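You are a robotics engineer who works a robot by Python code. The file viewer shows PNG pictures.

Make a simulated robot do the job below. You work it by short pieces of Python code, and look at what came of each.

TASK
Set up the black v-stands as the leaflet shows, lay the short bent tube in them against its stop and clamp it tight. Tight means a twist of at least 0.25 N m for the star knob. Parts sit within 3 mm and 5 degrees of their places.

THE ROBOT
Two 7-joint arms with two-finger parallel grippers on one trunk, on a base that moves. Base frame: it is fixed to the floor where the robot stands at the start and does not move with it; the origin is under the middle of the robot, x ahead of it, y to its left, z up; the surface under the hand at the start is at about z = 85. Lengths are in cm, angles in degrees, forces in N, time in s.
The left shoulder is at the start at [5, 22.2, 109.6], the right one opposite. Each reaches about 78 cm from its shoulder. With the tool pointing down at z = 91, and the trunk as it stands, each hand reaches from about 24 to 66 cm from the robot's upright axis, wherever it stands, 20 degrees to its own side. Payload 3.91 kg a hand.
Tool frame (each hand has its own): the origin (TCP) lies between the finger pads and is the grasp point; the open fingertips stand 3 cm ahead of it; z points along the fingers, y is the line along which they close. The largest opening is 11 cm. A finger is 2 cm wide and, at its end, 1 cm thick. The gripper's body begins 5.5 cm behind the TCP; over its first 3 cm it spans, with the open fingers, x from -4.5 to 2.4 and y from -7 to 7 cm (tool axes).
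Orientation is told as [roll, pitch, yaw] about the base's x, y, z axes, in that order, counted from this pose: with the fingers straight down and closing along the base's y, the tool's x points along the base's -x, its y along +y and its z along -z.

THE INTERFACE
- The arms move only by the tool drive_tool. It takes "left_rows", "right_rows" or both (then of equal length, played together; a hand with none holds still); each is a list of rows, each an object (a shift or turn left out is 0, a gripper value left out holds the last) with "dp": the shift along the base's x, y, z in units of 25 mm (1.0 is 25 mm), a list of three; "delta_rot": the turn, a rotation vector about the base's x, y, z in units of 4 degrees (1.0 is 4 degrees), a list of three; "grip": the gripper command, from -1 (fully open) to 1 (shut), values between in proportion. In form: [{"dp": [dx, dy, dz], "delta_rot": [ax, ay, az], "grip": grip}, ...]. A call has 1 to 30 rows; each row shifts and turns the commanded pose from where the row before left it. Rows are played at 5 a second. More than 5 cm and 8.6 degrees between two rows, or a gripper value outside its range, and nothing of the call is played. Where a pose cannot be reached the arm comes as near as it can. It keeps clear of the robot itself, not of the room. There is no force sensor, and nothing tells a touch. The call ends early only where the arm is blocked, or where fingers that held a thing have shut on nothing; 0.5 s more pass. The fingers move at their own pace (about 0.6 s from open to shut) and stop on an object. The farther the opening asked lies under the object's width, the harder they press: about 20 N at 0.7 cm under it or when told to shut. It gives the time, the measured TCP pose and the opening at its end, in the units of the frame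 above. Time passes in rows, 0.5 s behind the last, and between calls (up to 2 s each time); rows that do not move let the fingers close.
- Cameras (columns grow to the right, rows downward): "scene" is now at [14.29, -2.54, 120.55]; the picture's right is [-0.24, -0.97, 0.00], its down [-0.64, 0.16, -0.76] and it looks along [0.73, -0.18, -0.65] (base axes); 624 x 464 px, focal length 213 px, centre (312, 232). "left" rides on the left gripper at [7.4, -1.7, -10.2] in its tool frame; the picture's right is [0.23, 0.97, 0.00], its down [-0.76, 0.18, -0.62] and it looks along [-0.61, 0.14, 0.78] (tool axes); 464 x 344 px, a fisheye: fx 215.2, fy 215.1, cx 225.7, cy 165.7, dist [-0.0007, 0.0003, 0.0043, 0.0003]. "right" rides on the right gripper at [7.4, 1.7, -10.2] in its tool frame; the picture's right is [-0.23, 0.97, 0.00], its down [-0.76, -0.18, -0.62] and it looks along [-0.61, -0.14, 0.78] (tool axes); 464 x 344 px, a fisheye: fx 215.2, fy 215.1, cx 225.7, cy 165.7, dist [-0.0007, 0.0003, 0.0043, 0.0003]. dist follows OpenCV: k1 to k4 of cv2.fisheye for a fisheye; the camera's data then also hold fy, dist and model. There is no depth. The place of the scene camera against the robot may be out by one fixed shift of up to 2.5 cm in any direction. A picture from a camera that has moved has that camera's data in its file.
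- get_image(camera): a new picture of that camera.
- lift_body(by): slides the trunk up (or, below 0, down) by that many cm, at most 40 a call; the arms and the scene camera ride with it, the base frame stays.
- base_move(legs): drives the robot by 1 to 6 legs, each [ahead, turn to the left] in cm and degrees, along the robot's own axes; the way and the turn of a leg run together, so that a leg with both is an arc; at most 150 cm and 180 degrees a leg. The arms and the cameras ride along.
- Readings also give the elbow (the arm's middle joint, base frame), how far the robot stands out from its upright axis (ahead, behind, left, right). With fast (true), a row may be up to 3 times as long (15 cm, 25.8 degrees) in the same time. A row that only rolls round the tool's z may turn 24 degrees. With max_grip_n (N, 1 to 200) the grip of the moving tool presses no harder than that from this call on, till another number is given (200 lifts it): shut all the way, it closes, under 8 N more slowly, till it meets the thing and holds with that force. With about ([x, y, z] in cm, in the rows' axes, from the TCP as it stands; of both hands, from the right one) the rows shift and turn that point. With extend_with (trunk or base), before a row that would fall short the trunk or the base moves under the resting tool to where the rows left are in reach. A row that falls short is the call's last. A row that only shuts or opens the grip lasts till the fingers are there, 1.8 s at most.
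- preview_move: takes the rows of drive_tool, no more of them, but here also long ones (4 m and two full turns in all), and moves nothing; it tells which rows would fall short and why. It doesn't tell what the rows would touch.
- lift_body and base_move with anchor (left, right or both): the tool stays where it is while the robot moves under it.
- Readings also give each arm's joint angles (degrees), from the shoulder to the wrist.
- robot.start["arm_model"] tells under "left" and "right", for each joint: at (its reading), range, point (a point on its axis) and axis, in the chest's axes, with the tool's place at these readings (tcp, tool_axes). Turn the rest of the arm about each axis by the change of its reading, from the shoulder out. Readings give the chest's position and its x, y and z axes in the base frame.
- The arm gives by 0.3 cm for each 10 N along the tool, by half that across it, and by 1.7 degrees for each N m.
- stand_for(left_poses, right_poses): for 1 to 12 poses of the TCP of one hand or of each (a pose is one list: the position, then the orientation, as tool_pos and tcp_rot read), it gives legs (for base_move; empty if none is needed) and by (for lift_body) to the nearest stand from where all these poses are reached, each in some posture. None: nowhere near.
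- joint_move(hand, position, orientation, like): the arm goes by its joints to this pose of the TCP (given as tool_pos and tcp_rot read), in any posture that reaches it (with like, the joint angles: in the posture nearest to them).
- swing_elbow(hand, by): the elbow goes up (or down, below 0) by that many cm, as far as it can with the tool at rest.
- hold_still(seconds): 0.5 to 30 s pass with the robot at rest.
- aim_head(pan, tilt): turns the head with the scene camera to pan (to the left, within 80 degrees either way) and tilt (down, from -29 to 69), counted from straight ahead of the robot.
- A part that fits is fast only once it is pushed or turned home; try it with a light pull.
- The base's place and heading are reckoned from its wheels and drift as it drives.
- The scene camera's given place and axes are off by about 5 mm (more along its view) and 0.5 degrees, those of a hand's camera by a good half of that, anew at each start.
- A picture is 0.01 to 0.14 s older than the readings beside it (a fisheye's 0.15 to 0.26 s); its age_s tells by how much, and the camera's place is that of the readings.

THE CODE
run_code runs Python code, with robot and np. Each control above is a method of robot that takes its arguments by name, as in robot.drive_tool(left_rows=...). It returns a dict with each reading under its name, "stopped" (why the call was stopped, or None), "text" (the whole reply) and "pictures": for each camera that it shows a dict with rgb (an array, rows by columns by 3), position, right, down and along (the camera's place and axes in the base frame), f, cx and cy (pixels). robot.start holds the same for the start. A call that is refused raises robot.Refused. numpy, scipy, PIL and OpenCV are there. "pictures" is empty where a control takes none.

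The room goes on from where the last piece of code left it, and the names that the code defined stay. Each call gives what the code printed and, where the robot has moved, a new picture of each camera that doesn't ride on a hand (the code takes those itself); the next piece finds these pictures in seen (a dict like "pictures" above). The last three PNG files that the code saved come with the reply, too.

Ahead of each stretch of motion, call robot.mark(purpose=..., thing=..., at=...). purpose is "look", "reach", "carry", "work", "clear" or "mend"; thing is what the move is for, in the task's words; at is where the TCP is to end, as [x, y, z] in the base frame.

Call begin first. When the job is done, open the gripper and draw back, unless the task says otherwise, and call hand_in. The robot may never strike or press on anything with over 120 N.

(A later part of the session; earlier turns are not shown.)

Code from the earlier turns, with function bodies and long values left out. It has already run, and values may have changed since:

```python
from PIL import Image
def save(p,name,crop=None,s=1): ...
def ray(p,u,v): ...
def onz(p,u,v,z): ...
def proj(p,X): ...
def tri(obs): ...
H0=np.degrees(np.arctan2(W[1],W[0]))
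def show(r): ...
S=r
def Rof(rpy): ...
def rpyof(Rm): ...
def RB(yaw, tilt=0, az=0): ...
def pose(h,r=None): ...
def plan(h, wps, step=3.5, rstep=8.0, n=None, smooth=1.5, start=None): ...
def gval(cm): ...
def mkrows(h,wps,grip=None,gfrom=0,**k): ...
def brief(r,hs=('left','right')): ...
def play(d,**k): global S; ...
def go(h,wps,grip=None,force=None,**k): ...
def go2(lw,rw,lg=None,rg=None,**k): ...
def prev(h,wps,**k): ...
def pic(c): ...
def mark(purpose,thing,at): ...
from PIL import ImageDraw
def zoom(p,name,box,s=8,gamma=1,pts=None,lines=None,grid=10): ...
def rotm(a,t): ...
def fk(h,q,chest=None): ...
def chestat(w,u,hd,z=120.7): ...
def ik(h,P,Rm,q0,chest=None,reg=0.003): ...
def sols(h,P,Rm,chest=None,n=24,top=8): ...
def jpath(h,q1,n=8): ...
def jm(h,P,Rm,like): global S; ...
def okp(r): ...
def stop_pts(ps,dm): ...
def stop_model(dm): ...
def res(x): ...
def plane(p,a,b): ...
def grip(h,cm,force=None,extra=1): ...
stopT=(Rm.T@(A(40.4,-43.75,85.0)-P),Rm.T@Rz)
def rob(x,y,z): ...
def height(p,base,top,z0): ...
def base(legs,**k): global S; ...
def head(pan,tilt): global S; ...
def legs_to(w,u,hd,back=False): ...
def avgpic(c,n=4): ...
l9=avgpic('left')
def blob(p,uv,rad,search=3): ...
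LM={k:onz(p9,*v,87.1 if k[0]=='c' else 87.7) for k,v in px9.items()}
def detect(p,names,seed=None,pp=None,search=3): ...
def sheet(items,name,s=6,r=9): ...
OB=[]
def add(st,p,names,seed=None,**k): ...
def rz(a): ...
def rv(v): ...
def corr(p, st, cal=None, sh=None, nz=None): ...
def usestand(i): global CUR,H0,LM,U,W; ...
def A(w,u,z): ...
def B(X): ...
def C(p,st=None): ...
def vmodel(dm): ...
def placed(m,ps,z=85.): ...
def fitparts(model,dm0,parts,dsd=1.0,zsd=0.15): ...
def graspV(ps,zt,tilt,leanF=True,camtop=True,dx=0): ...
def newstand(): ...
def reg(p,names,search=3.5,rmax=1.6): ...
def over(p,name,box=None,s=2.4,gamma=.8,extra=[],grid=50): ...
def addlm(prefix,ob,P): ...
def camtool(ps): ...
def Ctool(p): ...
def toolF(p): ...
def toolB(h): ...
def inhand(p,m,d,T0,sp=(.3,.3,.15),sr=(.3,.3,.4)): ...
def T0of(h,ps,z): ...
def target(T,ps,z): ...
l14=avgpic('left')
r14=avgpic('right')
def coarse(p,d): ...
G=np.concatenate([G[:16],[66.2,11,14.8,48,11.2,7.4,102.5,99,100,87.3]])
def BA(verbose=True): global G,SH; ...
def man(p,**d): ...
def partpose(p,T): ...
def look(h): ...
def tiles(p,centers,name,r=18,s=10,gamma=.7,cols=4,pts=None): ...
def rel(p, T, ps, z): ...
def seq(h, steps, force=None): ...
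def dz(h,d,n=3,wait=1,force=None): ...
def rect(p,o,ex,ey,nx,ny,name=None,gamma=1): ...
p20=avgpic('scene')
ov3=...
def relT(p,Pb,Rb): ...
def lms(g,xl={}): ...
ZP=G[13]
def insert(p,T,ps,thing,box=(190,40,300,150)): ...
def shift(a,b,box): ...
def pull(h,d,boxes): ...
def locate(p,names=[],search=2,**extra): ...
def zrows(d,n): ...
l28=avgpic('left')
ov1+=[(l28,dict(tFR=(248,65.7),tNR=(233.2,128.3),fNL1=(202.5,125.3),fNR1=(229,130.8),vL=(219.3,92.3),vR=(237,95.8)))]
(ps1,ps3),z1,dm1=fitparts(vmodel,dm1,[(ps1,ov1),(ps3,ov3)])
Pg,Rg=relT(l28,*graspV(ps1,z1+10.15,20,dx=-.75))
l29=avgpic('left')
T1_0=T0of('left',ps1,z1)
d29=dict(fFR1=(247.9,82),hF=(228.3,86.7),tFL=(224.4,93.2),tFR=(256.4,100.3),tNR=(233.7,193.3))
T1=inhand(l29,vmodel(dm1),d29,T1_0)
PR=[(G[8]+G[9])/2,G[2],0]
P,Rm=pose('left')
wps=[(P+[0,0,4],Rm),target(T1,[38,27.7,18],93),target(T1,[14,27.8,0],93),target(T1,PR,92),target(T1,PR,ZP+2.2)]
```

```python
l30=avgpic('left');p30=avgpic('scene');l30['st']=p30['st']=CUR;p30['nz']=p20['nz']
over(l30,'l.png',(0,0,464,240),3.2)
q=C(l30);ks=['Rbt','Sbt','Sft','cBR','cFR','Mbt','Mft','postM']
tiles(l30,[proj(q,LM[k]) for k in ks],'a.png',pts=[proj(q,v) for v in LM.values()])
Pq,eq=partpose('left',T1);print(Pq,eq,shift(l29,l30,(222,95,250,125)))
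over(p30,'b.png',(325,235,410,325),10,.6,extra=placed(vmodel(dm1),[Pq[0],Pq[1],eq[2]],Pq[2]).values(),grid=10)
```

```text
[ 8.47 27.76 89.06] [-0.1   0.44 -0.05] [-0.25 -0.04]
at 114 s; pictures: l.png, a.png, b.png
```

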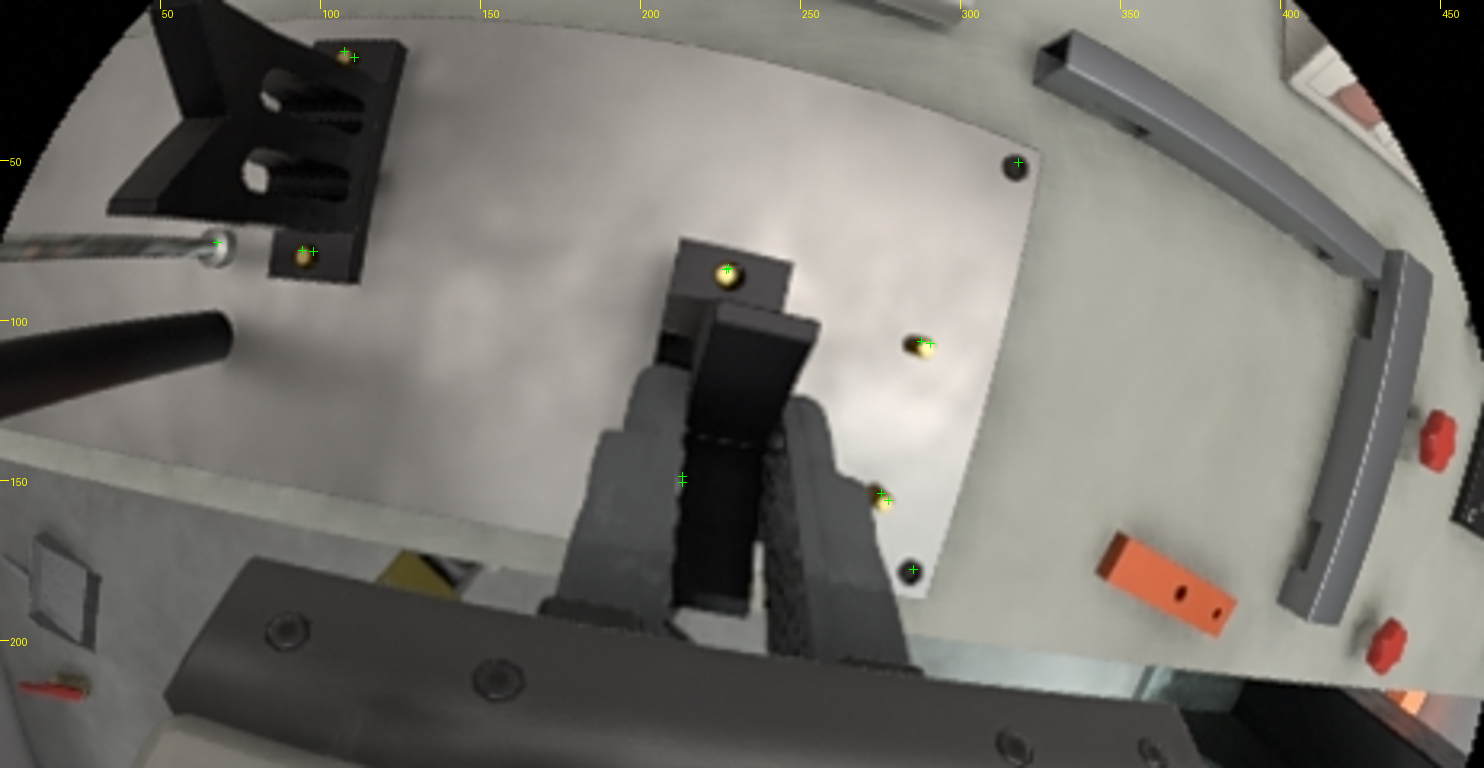

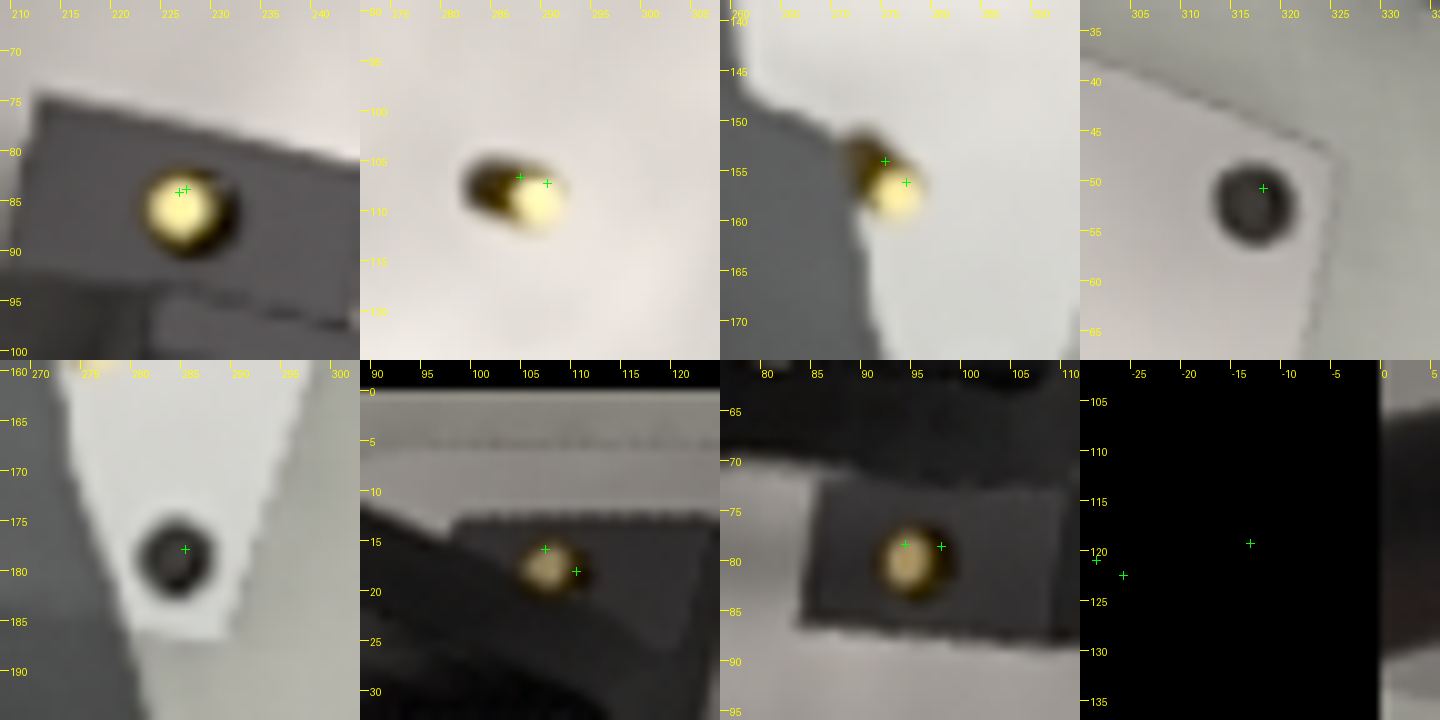

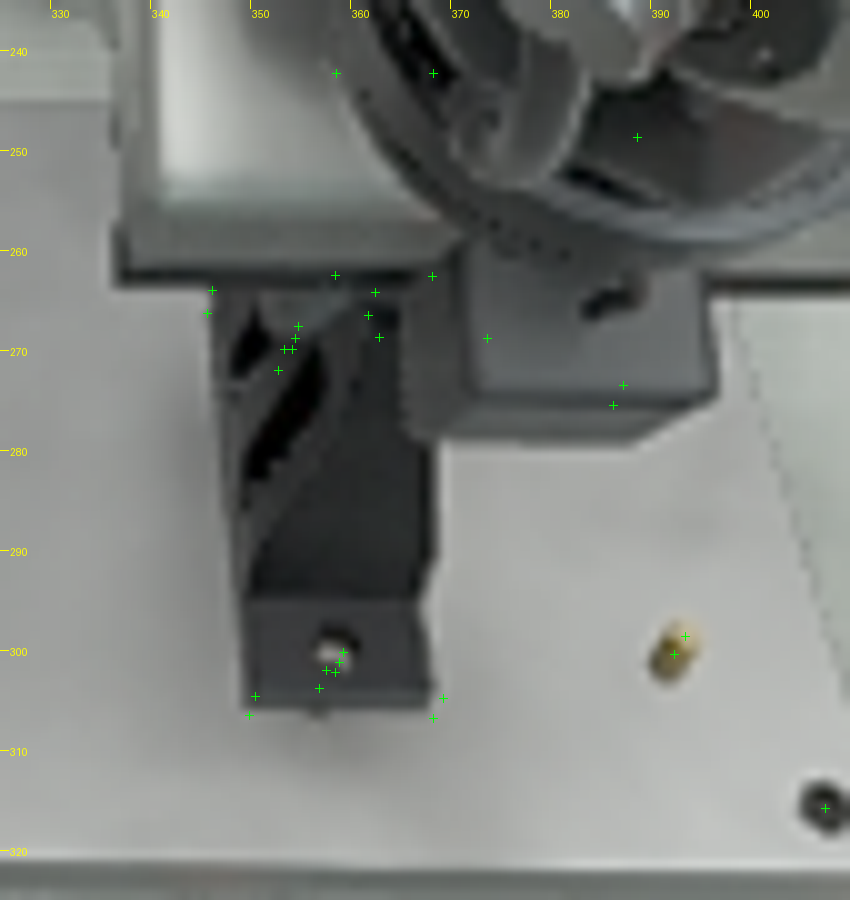

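```python
reg(l30,['cBR','cFR'],2.5);man(l30,Rbt=(227,85.7),Sbt=(289.6,109),Sft=(276.8,157.5),Mbt=(107.4,17.6),Mft=(94.6,80.1),nutM=(68,77.6))
BA(False)
d30=dict(fFL1=(212.3,74),fFR1=(247.8,81.7),hF=(228.2,86.3),tFL=(224.2,93.2),tFR=(256.2,100.3),tNR=(233.5,193.2))
T1=inhand(l30,vmodel(dm1),d30,T1_0)
PR=[(G[8]+G[9])/2,G[2],0];ZP=G[13];print(PR,ZP)
print(partpose(l30,T1),partpose('left',T1))
```

```text
stand [ 41.35 -17.48 -23.96] rms [1.08, 0.42, 0.24, 0.38, 0.39, 0.28, 0.36, 0.39] nz [ 0.03 -0.04 -0.09  0.05  0.04  0.01]
inhand corr [0.04 0.04 0.13 0.2  0.02 0.2 ] res [-0.1 -0.1  0.2  0.1  0.1  0.1  0.1 -0.  -0.2  0.1 -0.  -0.1]
[np.float64(8.799534267337338), np.float64(27.815630037682045), 0] 86.91744914668551
(array([ 8.7 , 27.78, 89.01]), array([-0.01,  0.22, -0.03])) (array([ 8.59, 27.77, 88.97]), array([-0.08,  0.32, -0.01]))
at 114 s; pictures: none, as the robot has not moved
```

```python
zc=insert(l30,T1,PR,'last tapered black v-stand',box=(185,60,295,170));print(zc)
l31=avgpic('left');locate(l31,['cBR','cFR'],2.5,Rbt=(228.2,86.3));print(partpose(l31,T1))
p31=pic('scene');p31['st']=CUR;p31['nz']=p20['nz'];over(p31,'b.png',(325,235,410,325),10,.6,extra=placed(vmodel(dm1),PR,ZP).values(),grid=10)
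```

```text
t 115.4 stopped: None
  left B [ 8.25 27.7  97.62] rot [0.1, 20.2, 155.9] yawB 179.9 open 1.81 q [92.4, 29.8, -103.5, 128.2, -110.6, 93.3, 135.0] elbB [ 20.03  49.62 120.97]
short by -0.03
t 116.5 stopped: None
  left B [ 8.16 27.78 97.46] rot [0.0, 20.5, 155.8] yawB 179.8 open 1.81 q [91.9, 29.6, -103.8, 127.9, -111.4, 93.3, 135.0] elbB [ 19.88  49.54 121.12]
(array([ 8.89, 27.86, 87.15]), array([ 0.01, -0.28,  0.03]))
96.64957383797676
nz [-0.04  0.07  0.16 -0.08 -0.07 -0.07] {'cBR': [0.1, 0.1], 'cFR': [0.1, 0.0], 'Rbt': [-0.5, -0.4]}
(array([ 8.87, 27.83, 87.03]), array([ 0.02, -0.17, -0.05]))
at 117 s; pictures: scene, a.png, b.png
```

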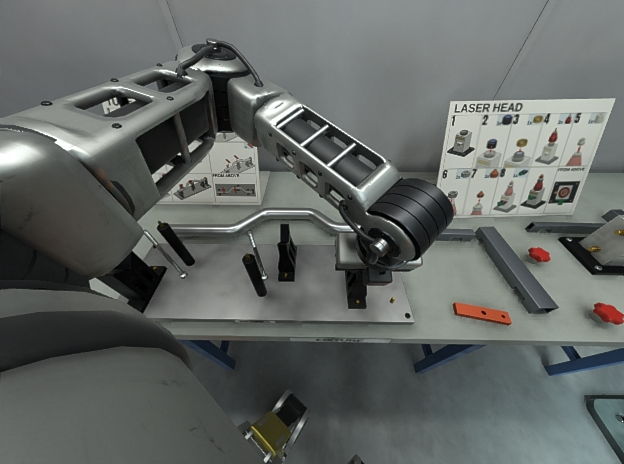

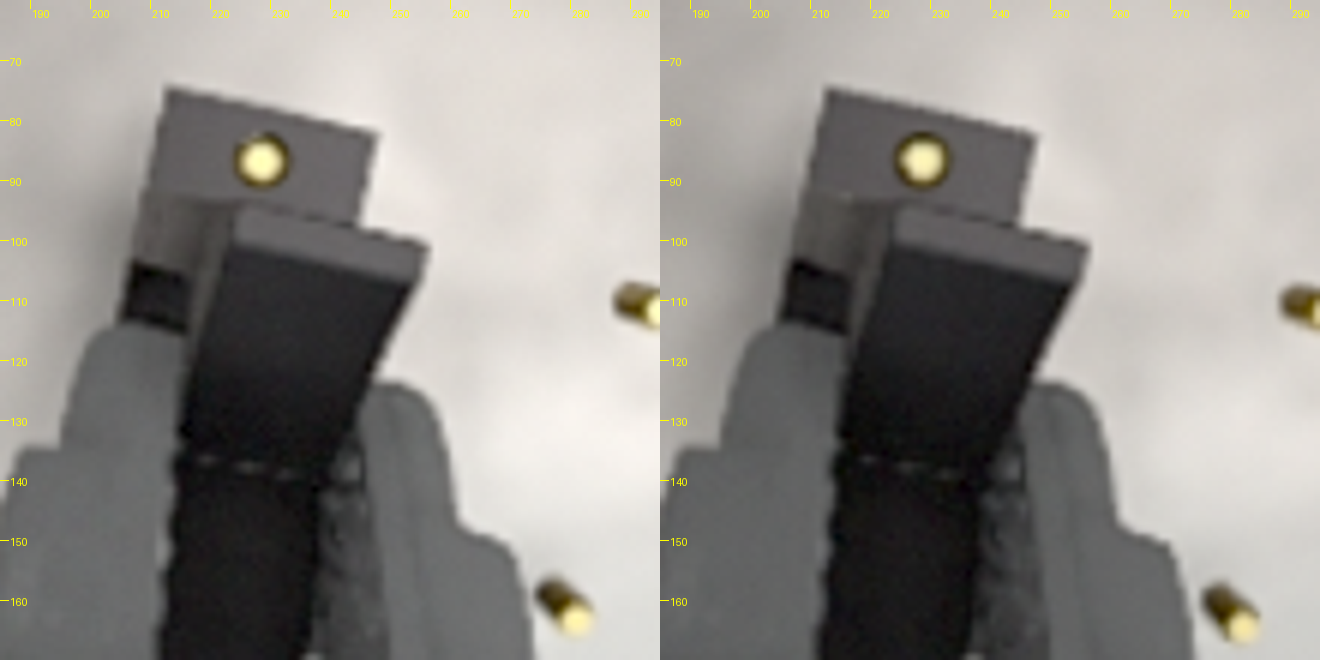

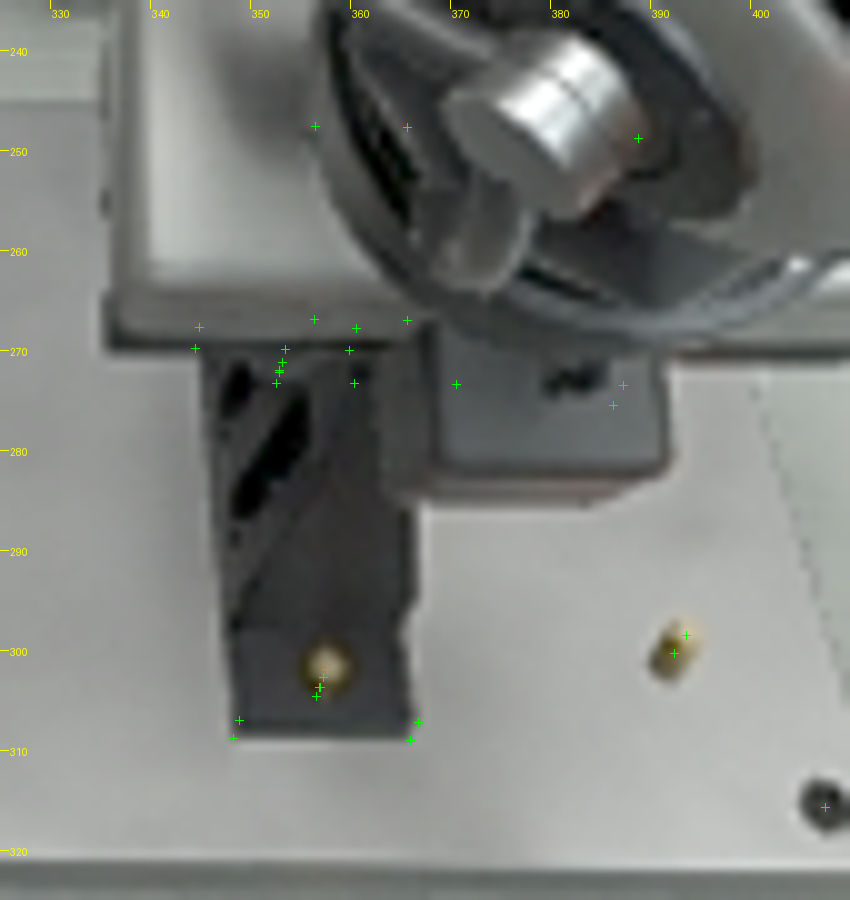

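```python
ims=[]
for p in(l9,p20,r14,l14):
    im=rect(p,[44,84,86.3],[0,-68,0],[-22,0,0],1360,440);im=Image.fromarray(im);d_=ImageDraw.Draw(im)
    for u in range(20,84,5): d_.line([((84-u)*20,0),((84-u)*20,10)],fill='yellow');d_.text(((84-u)*20+2,10),str(u),fill='yellow')
    for w in range(24,44,2): d_.line([(0,(44-w)*20),(10,(44-w)*20)],fill='yellow');d_.text((12,(44-w)*20-4),str(w),fill='yellow')
    ims.append(np.array(im))
Image.fromarray(np.vstack(ims[:2])).save('a.png');Image.fromarray(np.vstack(ims[2:])).save('b.png')
```

```text
at 117 s; pictures: a.png, b.png
```

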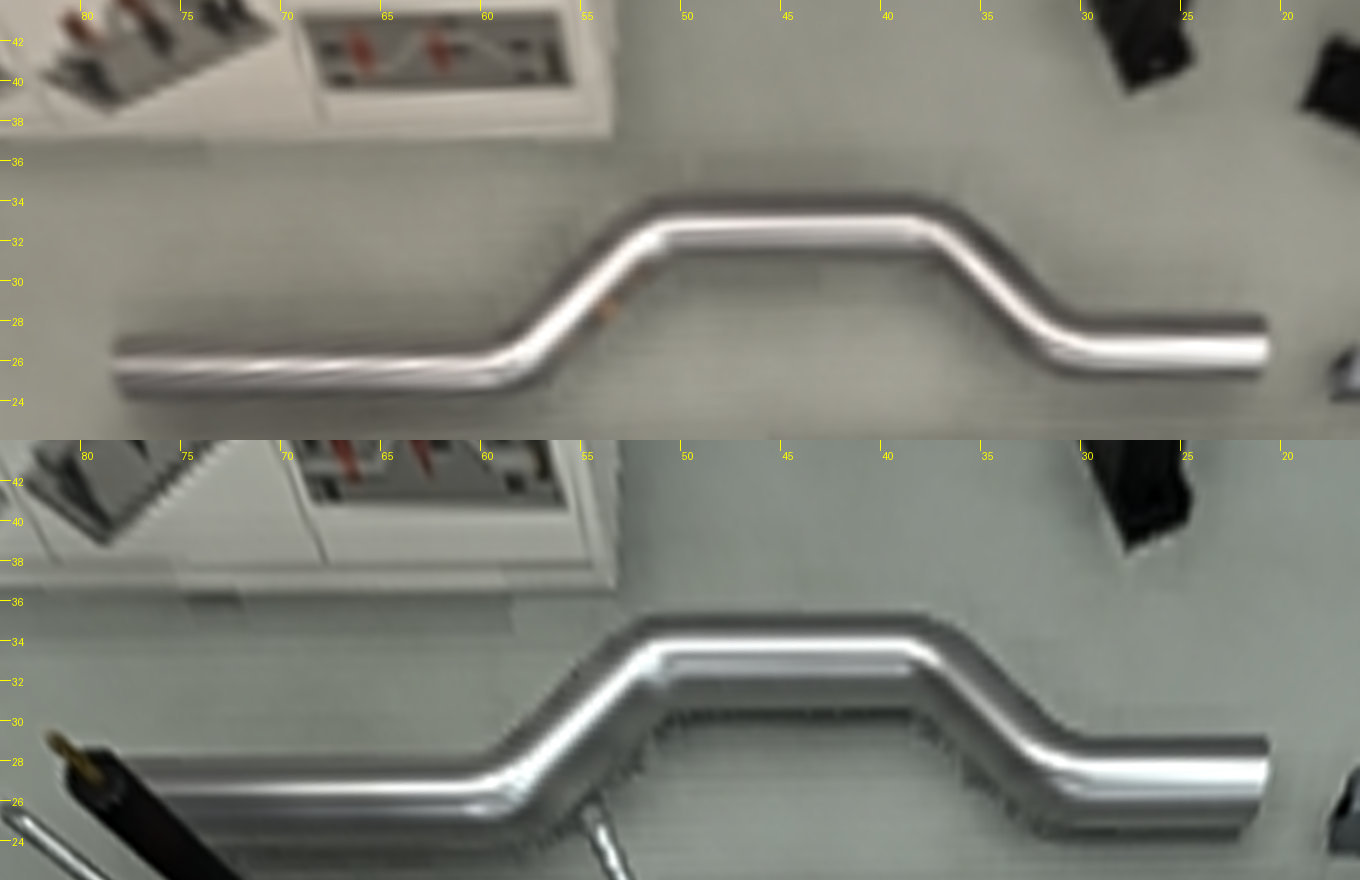

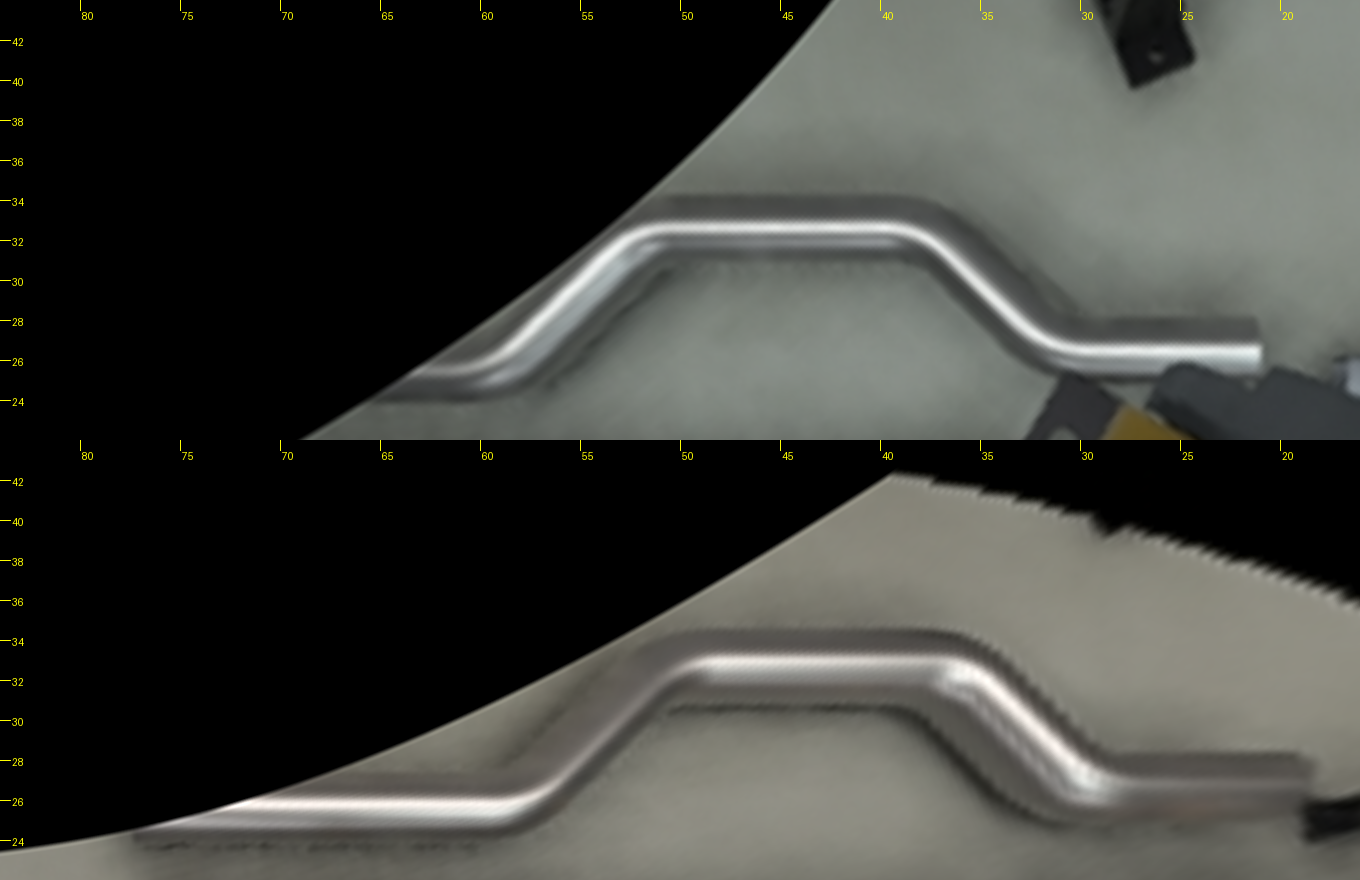

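```python
def robB():
    x,y,h=S['robot x, y, heading'];return B([x,y,0]),h-H0
def pre(PR_,turn):
    c=np.array([*S['robot x, y, heading'][:2],0]);Q=rz(-turn);return c+Q@(PR_[0]-c),Q@PR_[1]
rb,hd=robB();turn=4-hd;print(rb,hd,turn)
PS=[(G[10]+G[11])/2,G[3],180]
P,Rm=pose('left')
lw=[(P+[0,0,7],Rm),pre((A(20,60,108),RB(150,8,40)),turn),pre((A(24,61.5,107),RB(90)),turn)]
Pr,Rr=pose('right');g=pre(target(stopT,[PS[0],PS[1]-2.5,180],93.5),turn);print(B(Pr),B(g[0]),rpyof(g[1])[2]-H0)
rw=[((Pr+g[0])/2,rz(70)@Rr),g]
prev('left',lw);prev('right',rw)
o=sols('right',*g,n=5,top=3)
```

```text
[-26.7   38.53   0.  ] -35.4425771562239 39.4425771562239
[-14.08  -8.69 117.07] [-11.76   0.02 104.84] -39.40348170904401
20 every row is in reach
20 every row is in reach
0 0 [  74.   53.  -67.  107.  -73.  115. -116.] elb [-33. -11. 116.]
at 117 s; pictures: scene
```

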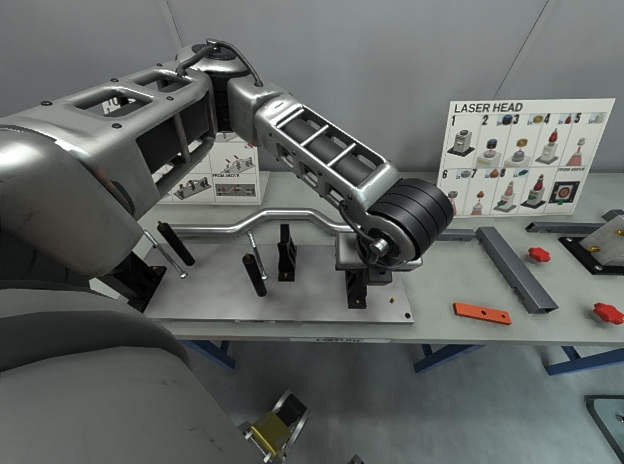

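```python
mark('clear','last tapered black v-stand',lw[0][0])
play({'left':zrows(0.7,2)+[{'grip':gval(5.4)}]})
mark('carry','stop',target(stopT,PS,ZP)[0])
go2(lw,rw,smooth=1.2)
base([[0,turn]]);head(-10,52);newstand()
p32=avgpic('scene');l32=avgpic('left');r32=avgpic('right')
over(p32,'a.png');over(l32,'l.png',(0,0,464,240),3.2);over(r32,'r.png',(0,0,464,240),3.2)
```

```text
t 117.4 stopped: None
  left B [ 8.18 27.81 97.44] rot [0.0, 20.5, 155.8] yawB 179.8 open 5.41 q [91.9, 29.6, -103.8, 128.1, -111.4, 93.4, 135.1] elbB [ 19.88  49.54 121.12]
t 121.9 stopped: None
  left B [ 26.96  24.09 106.98] rot [0.3, -0.3, 26.9] yawB 50.9 open 5.41 q [97.8, 34.0, -91.3, 78.1, -84.3, 94.7, -49.6] elbB [ 19.91  51.88 123.51]
  right B [-11.68   0.14 104.93] rot [0.3, 25.1, -63.4] yawB -39.4 open 3.19 q [86.0, 54.8, -81.2, 107.5, -68.5, 109.0, -118.6] elbB [-33.66 -11.6  119.37]
base [-26.38  39.43   0.  ] 4.9 [58.3, 29.3, 43.5, 52.0]
t 124.2 stopped: None
  left B [ 24.24  62.21 106.84] rot [0.3, -0.4, 67.1] yawB 91.1 open 5.41 q [97.7, 34.1, -91.3, 78.0, -84.4, 94.6, -49.5] elbB [  0.95  78.68 123.61]
  right B [ 10.05  18.86 104.84] rot [0.3, 25.0, -23.1] yawB 0.9 open 3.19 q [85.8, 54.9, -81.0, 107.5, -68.6, 108.9, -118.7] elbB [  0.91  -4.35 118.99]
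at 126 s; pictures: scene, a.png, l.png, r.png
```

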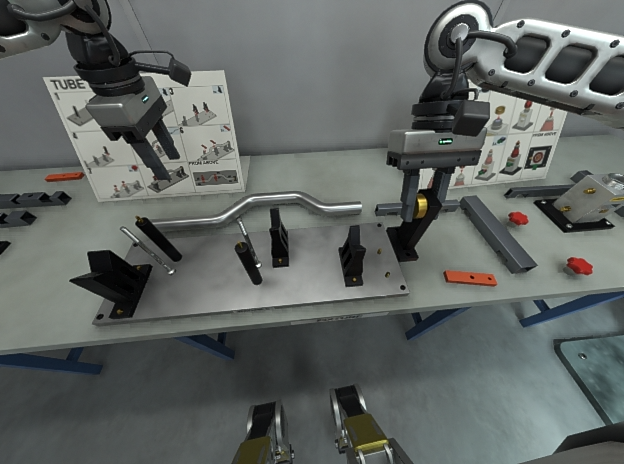

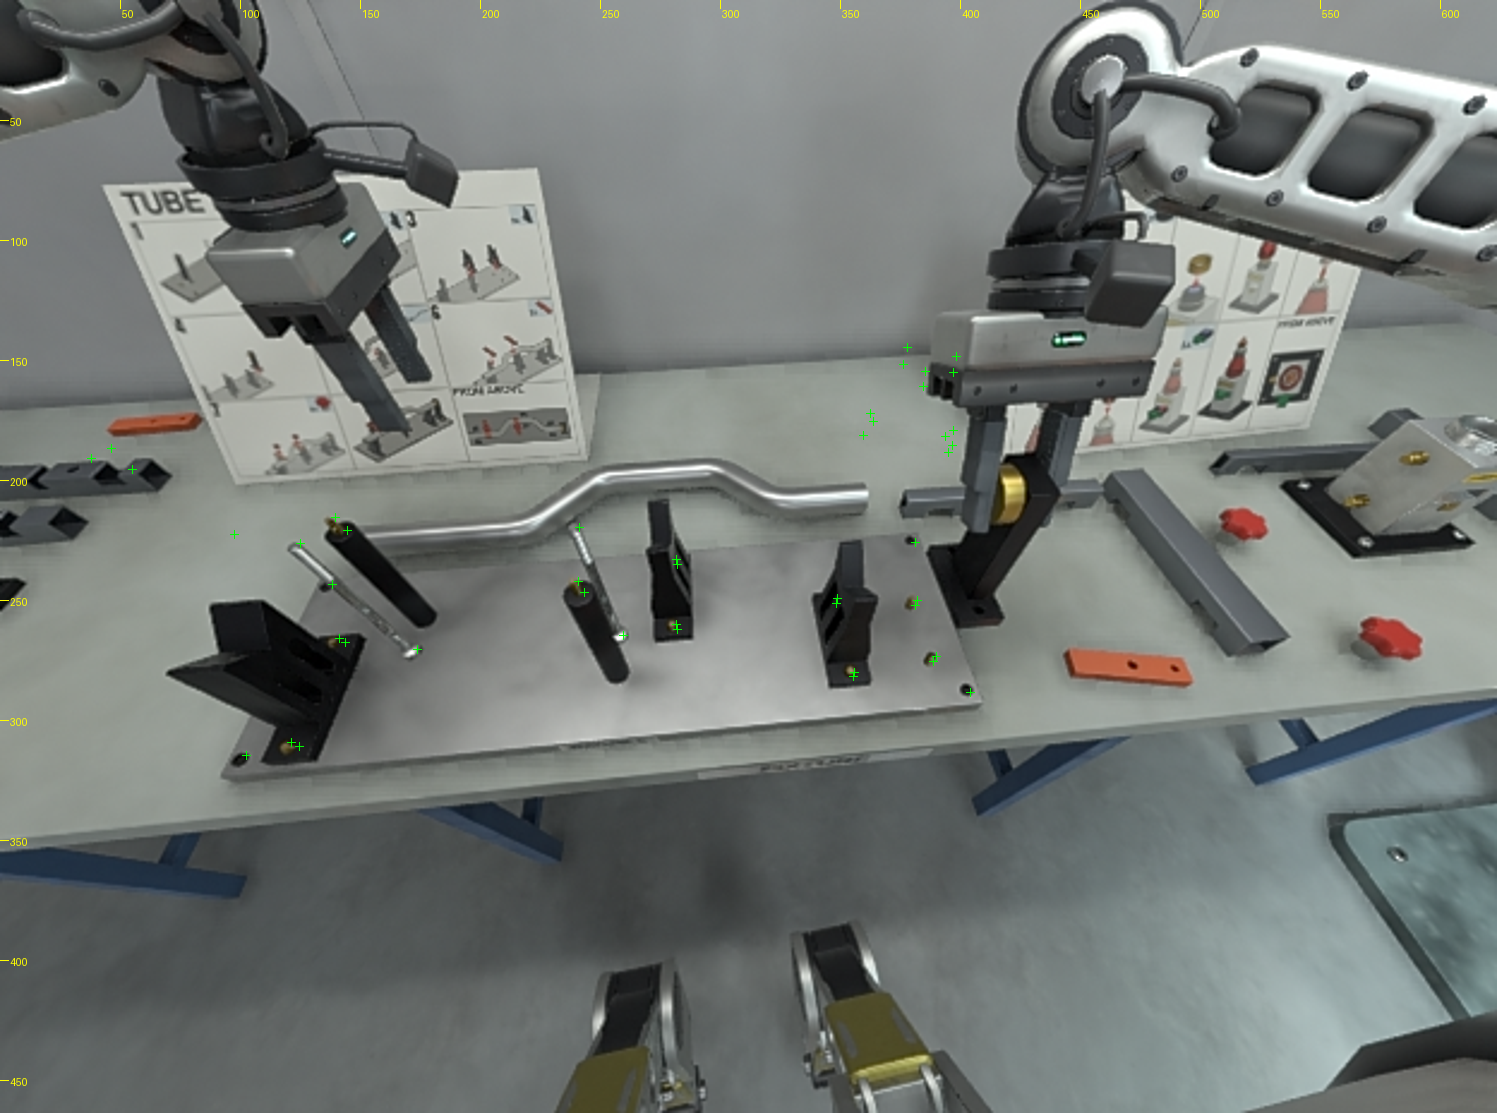

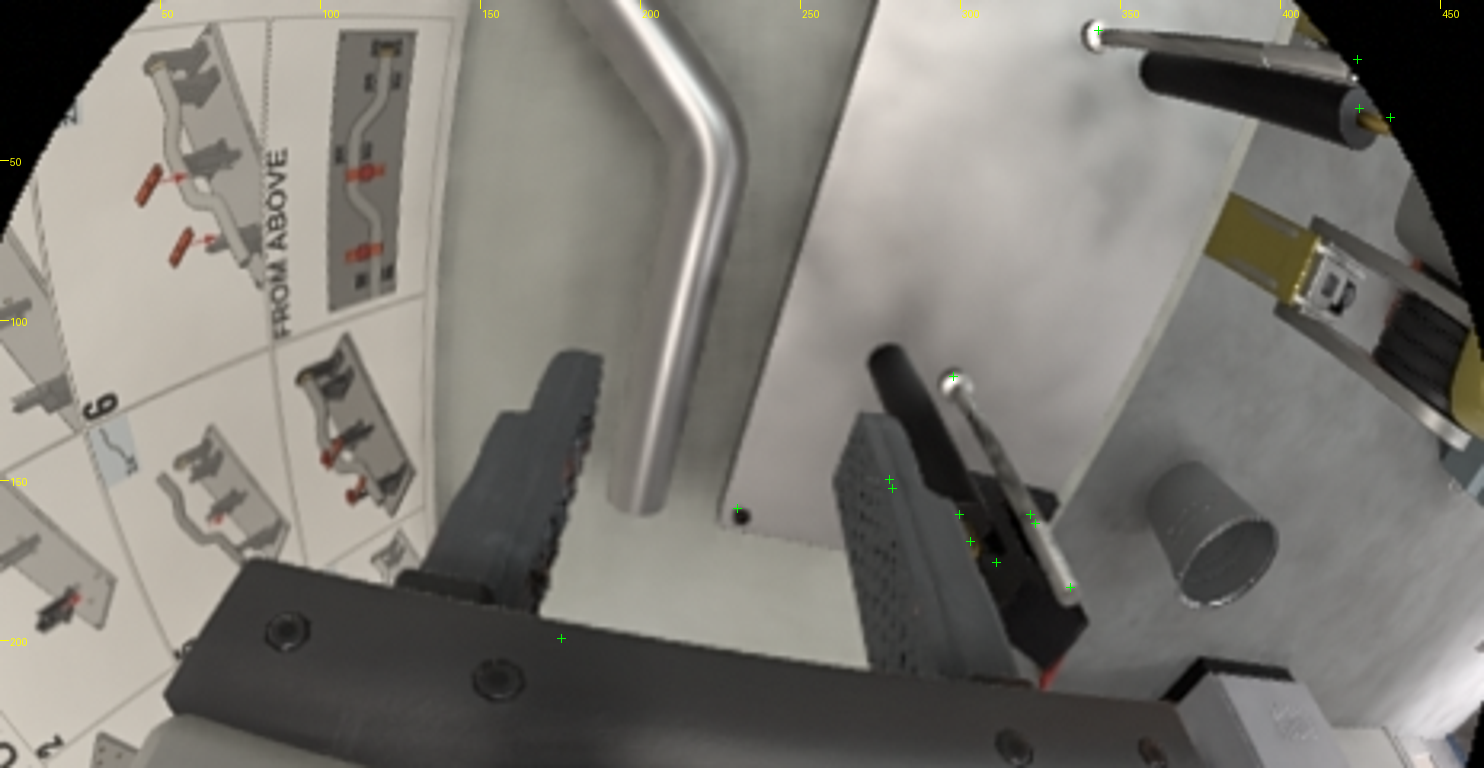

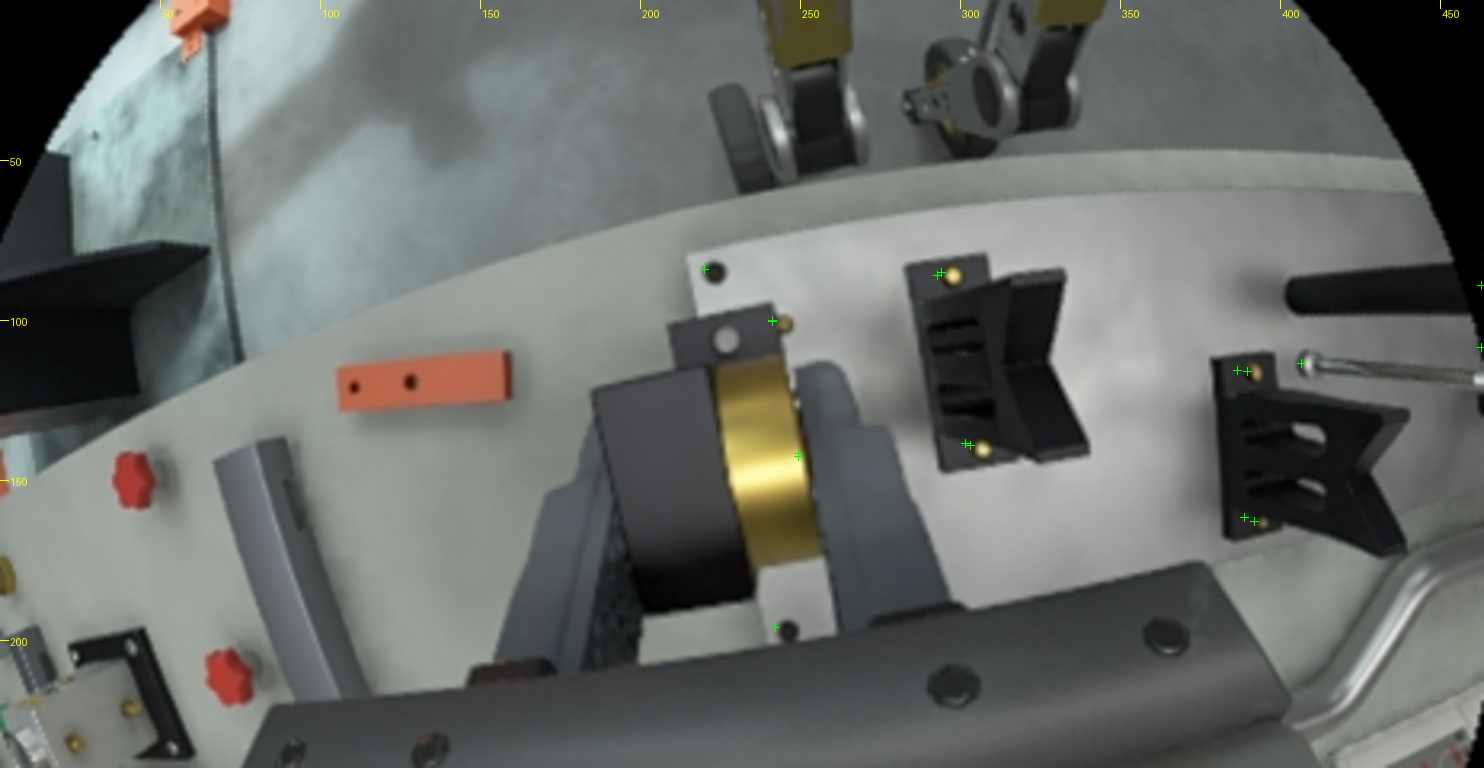

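```python
coarse(p32,dict(cFR=(402.7,287.2),cFL=(100,316.3),cBR=(379.3,225.2)))
def ytop(p,uv,r=5):
    # centre of a bright brass pin top on a dark foot
    u,v=uv
    for it in range(3):
        x0,y0=int(u)-r,int(v)-r;a=p['rgb'][y0:y0+2*r+1,x0:x0+2*r+1].astype(float);yy,xx=np.mgrid[y0:y0+2*r+1,x0:x0+2*r+1]+.5
        g=a[...,1]*((a[...,0]-a[...,2])>14);w=np.clip((g/g.max()-.55)/.25,0,1);u,v=(w*xx).sum()/w.sum(),(w*yy).sum()/w.sum()
    return np.array([u,v])
def ytops(p,ks,r=5):
    p.setdefault('st',CUR);q=C(p);d={k:ytop(p,proj(q,LM[k]),r) for k in ks};print({k:(v-proj(q,LM[k])).round(1).tolist() for k,v in d.items()});return d
reg(p32,['cFR','cFL','cBR','Sb','Sf'],2);man(p32,**ytops(p32,['Rft','Mft'],3))
reg(r32,['cFR','cBR'],2);man(r32,**ytops(r32,['Rft','Rbt','Mft','Mbt']),nutM=(409,113.6))
man(l32,cBL=blob(l32,(231.6,161.5),3.5,1),nutL=(298.8,120.3),nutM=(342.6,11.2),postM=(424.5,37.3))
BA()
rect(l32,[52,96.5,112],[0,-44,0],[-13.6,0,-27],1500,1030,'a.png',.8)
zoom(r32,'b.png',(170,85,280,205),9,0.55)
```

```text
scene {'cFR': [0.3, 0.3], 'cFL': [-0.3, 0.4], 'cBR': [0.2, 0.1], 'Sb': [0.1, 0.4], 'Sf': [0.4, 0.3]}
{'Rft': [0.4, 0.2], 'Mft': [-0.1, -0.0]}
{'Rft': [1.2, -0.3], 'Rbt': [1.0, 0.1], 'Mft': [1.3, 0.1], 'Mbt': [1.0, 0.7]}
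G [ 72.78  42.8   27.81  20.45   3.18  12.41  11.08  18.51   5.09  12.51   5.91  11.7   87.44  86.91  19.62  77.1   66.3   11.39  14.97  47.82  11.19
   7.58 102.12  99.4  100.79  86.99] 
SH [-0.12  0.05 -1.48]
scene [ 0.53 -1.05 -0.14 -0.16 -0.43 -0.03] [0.15 0.29 0.26 0.08 0.08 0.07]
left [ 0.06  0.05  0.22 -0.19 -0.35 -0.15] [0.06 0.1  0.15 0.07 0.07 0.07]
right [-0.06 -0.03  0.47  0.06  0.    0.13] [0.09 0.1  0.18 0.12 0.1  0.08]
stand [ 41.91 -17.36 -23.37] rms [0.4, 0.37, 0.31, 0.37, 0.43, 0.23, 0.84, 0.55] nz [-0.01 -0.02  0.04 -0.01 -0.03  0.01]
at 126 s; pictures: a.png, b.png
```

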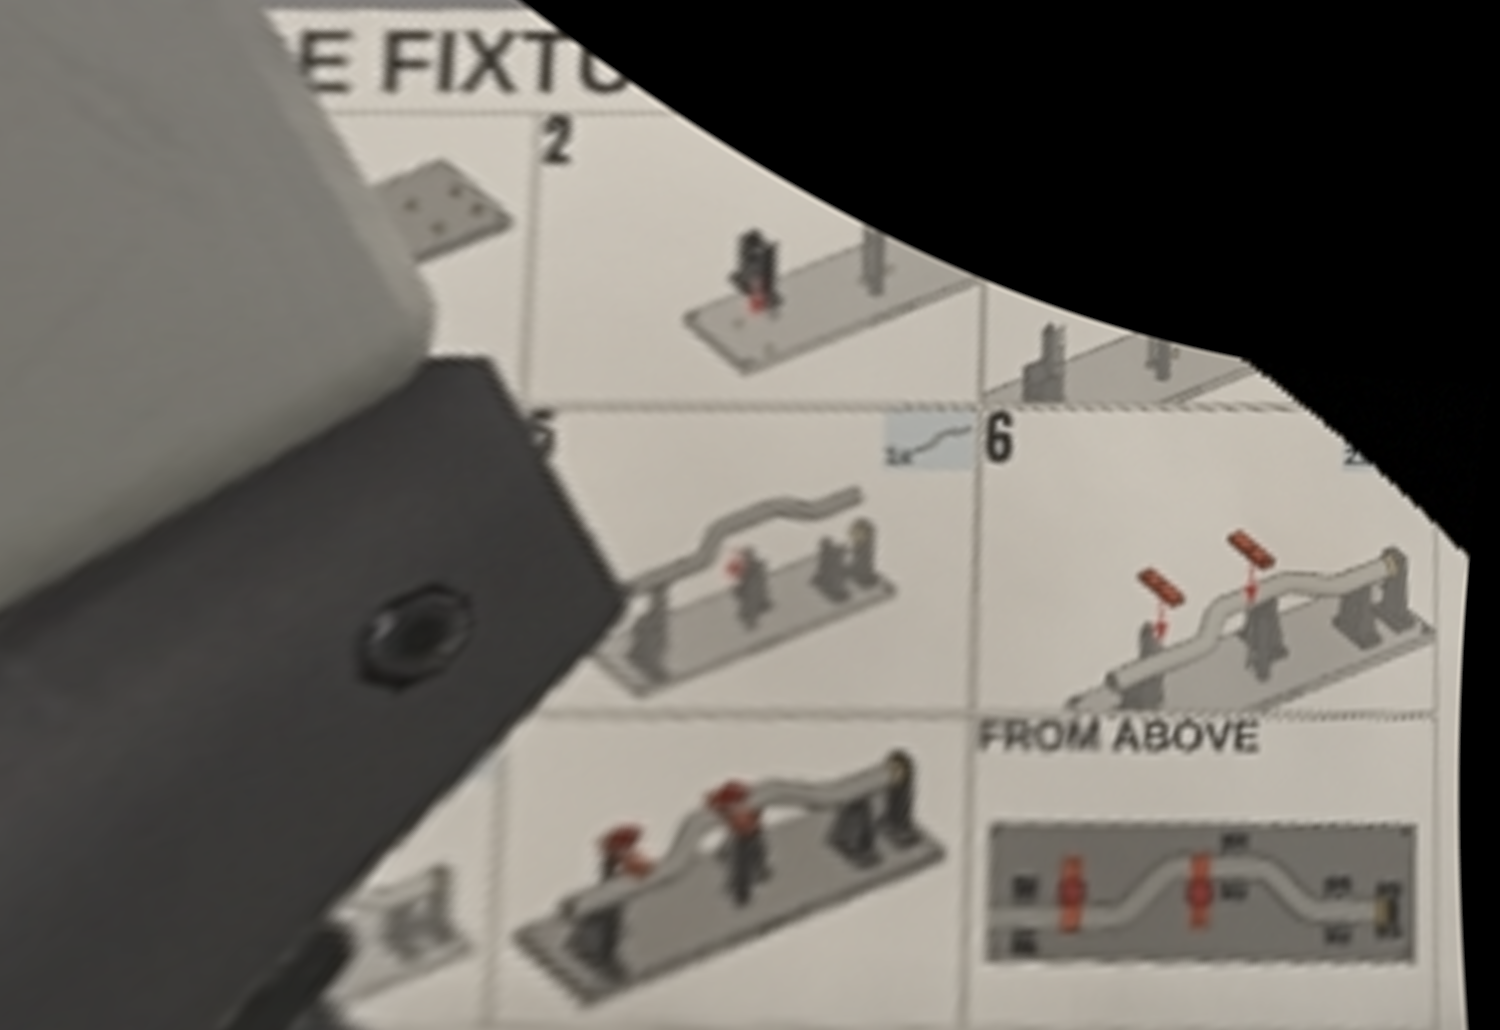

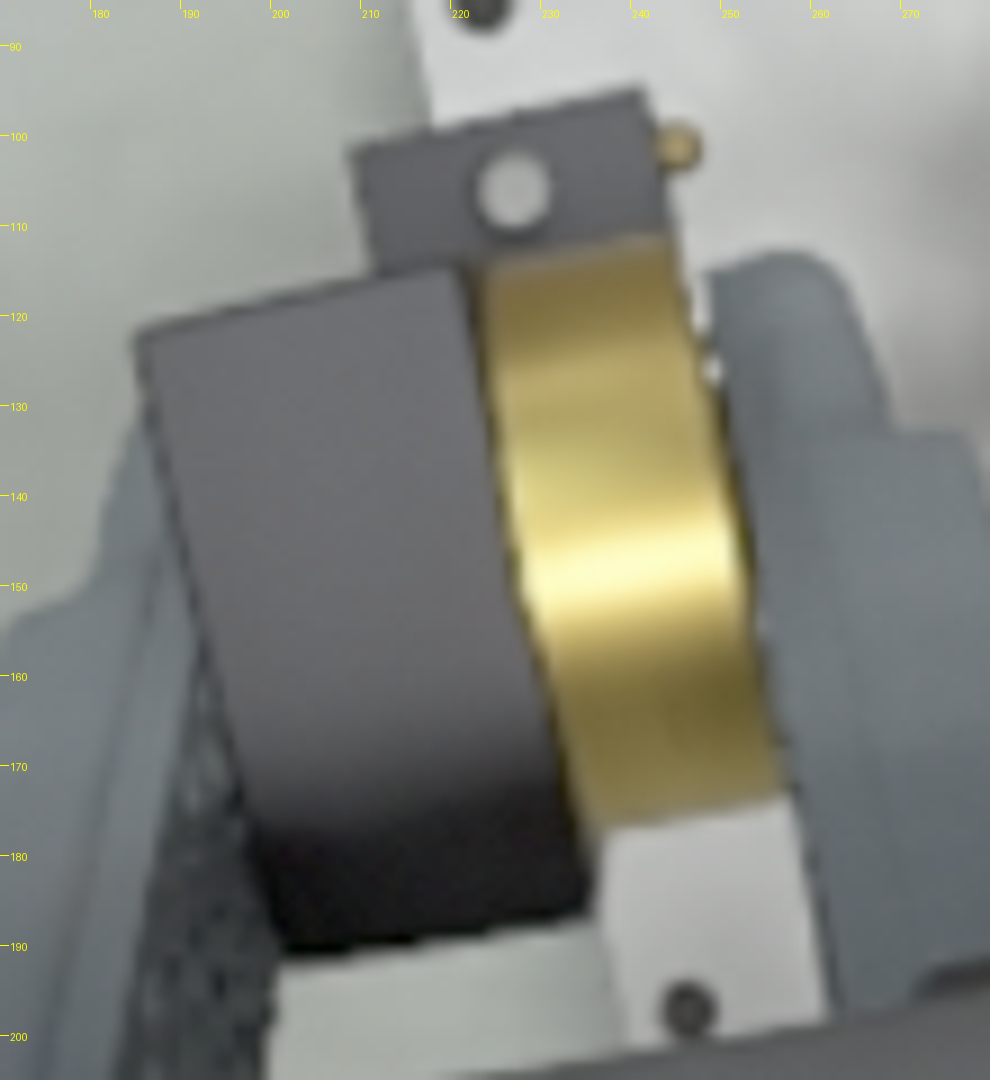

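```python
man(r32,Sft=(245.2,101.4));BA(False);q=C(r32);print({k:(v-proj(q,LM[k])).round(1).tolist() for k,v in [o for o in OB if o[1] is r32][0][2].items()})
sm=stop_model([85,3.8,1.8,1.0,2.0,1.4,-.6,12.8,2.9])
dS=dict(fFB1=(208.3,101),fFP1=(241.3,94.4),hF=(227,105.8),tFB=(184.5,121.5),tNB=(200.7,192.7),tNP=(235.7,187))
TS=inhand(r32,sm,dS,stopT);print(TS)
PS=[(G[10]+G[11])/2,G[3],180];ZP=G[13];print(partpose(r32,TS),PS,ZP)
mark('carry','stop',target(TS,PS,ZP)[0])
go('right',[rel(r32,TS,PS,91.5),rel(r32,TS,PS,ZP+2.2)],step=1.5,smooth=.5)
```

```text
stand [ 41.91 -17.36 -23.38] rms [0.4, 0.38, 0.31, 0.37, 0.43, 0.23, 0.81, 0.55] nz [-0.01 -0.02  0.04 -0.01 -0.03  0.01]
{'cFR': [0.1, -0.4], 'cBR': [0.1, 0.7], 'Rft': [0.1, -0.1], 'Rbt': [-0.2, -0.0], 'Mft': [0.1, -0.0], 'Mbt': [-0.2, 0.4], 'nutM': [-0.3, -0.2], 'Sft': [-0.1, -0.2]}
inhand corr [-0.03  0.03 -0.42  0.05 -0.11 -0.46] res [ 0.   0.2  0.5 -0.2 -0.4  0.1 -0.6 -0.1  0.  -0.   0.5  0.1]
(array([-4.55, -0.37, 10.85]), array([[ 0.91,  0.01,  0.42],
       [ 0.01, -1.  ,  0.  ],
       [ 0.42,  0.  , -0.91]]))
(array([ 9.17, 18.37, 93.05]), array([ -0.17,  -0.21, 179.5 ])) [np.float64(8.798848593968808), np.float64(20.4537521380343), 180] 86.91016983957998
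t 127.7 stopped: None
  right B [  9.2   20.64 100.97] rot [0.0, 25.0, -22.8] yawB 0.6 open 3.19 q [85.1, 52.2, -87.4, 108.6, -71.4, 102.0, -117.8] elbB [  1.41  -3.42 118.58]
at 128 s; pictures: scene
```

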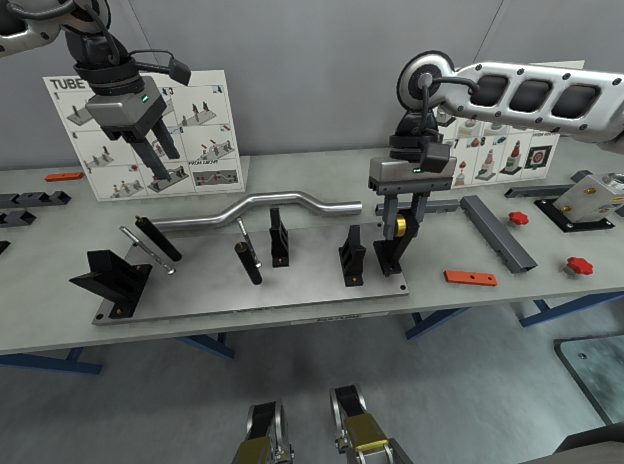

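```python
r33=avgpic('right');p33=avgpic('scene');r33['st']=p33['st']=CUR;p33['nz']=p32['nz']
over(r33,'r.png',(0,0,464,240),3.2)
q=C(r33);ks=['Sft','cFR','Rft','Rbt','Mft','Mbt','nutM']
tiles(r33,[proj(q,LM[k]) for k in ks],'a.png',pts=[proj(q,v) for v in LM.values()])
Pq,eq=partpose('right',TS);print(Pq,eq)
over(p33,'b.png',(350,210,440,300),10,.6,extra=placed(sm,[Pq[0],Pq[1],eq[2]],Pq[2]).values(),grid=10)
```

```text
[ 8.75 20.26 89.21] [   0.14   -0.01 -179.88]
at 128 s; pictures: r.png, a.png, b.png
```

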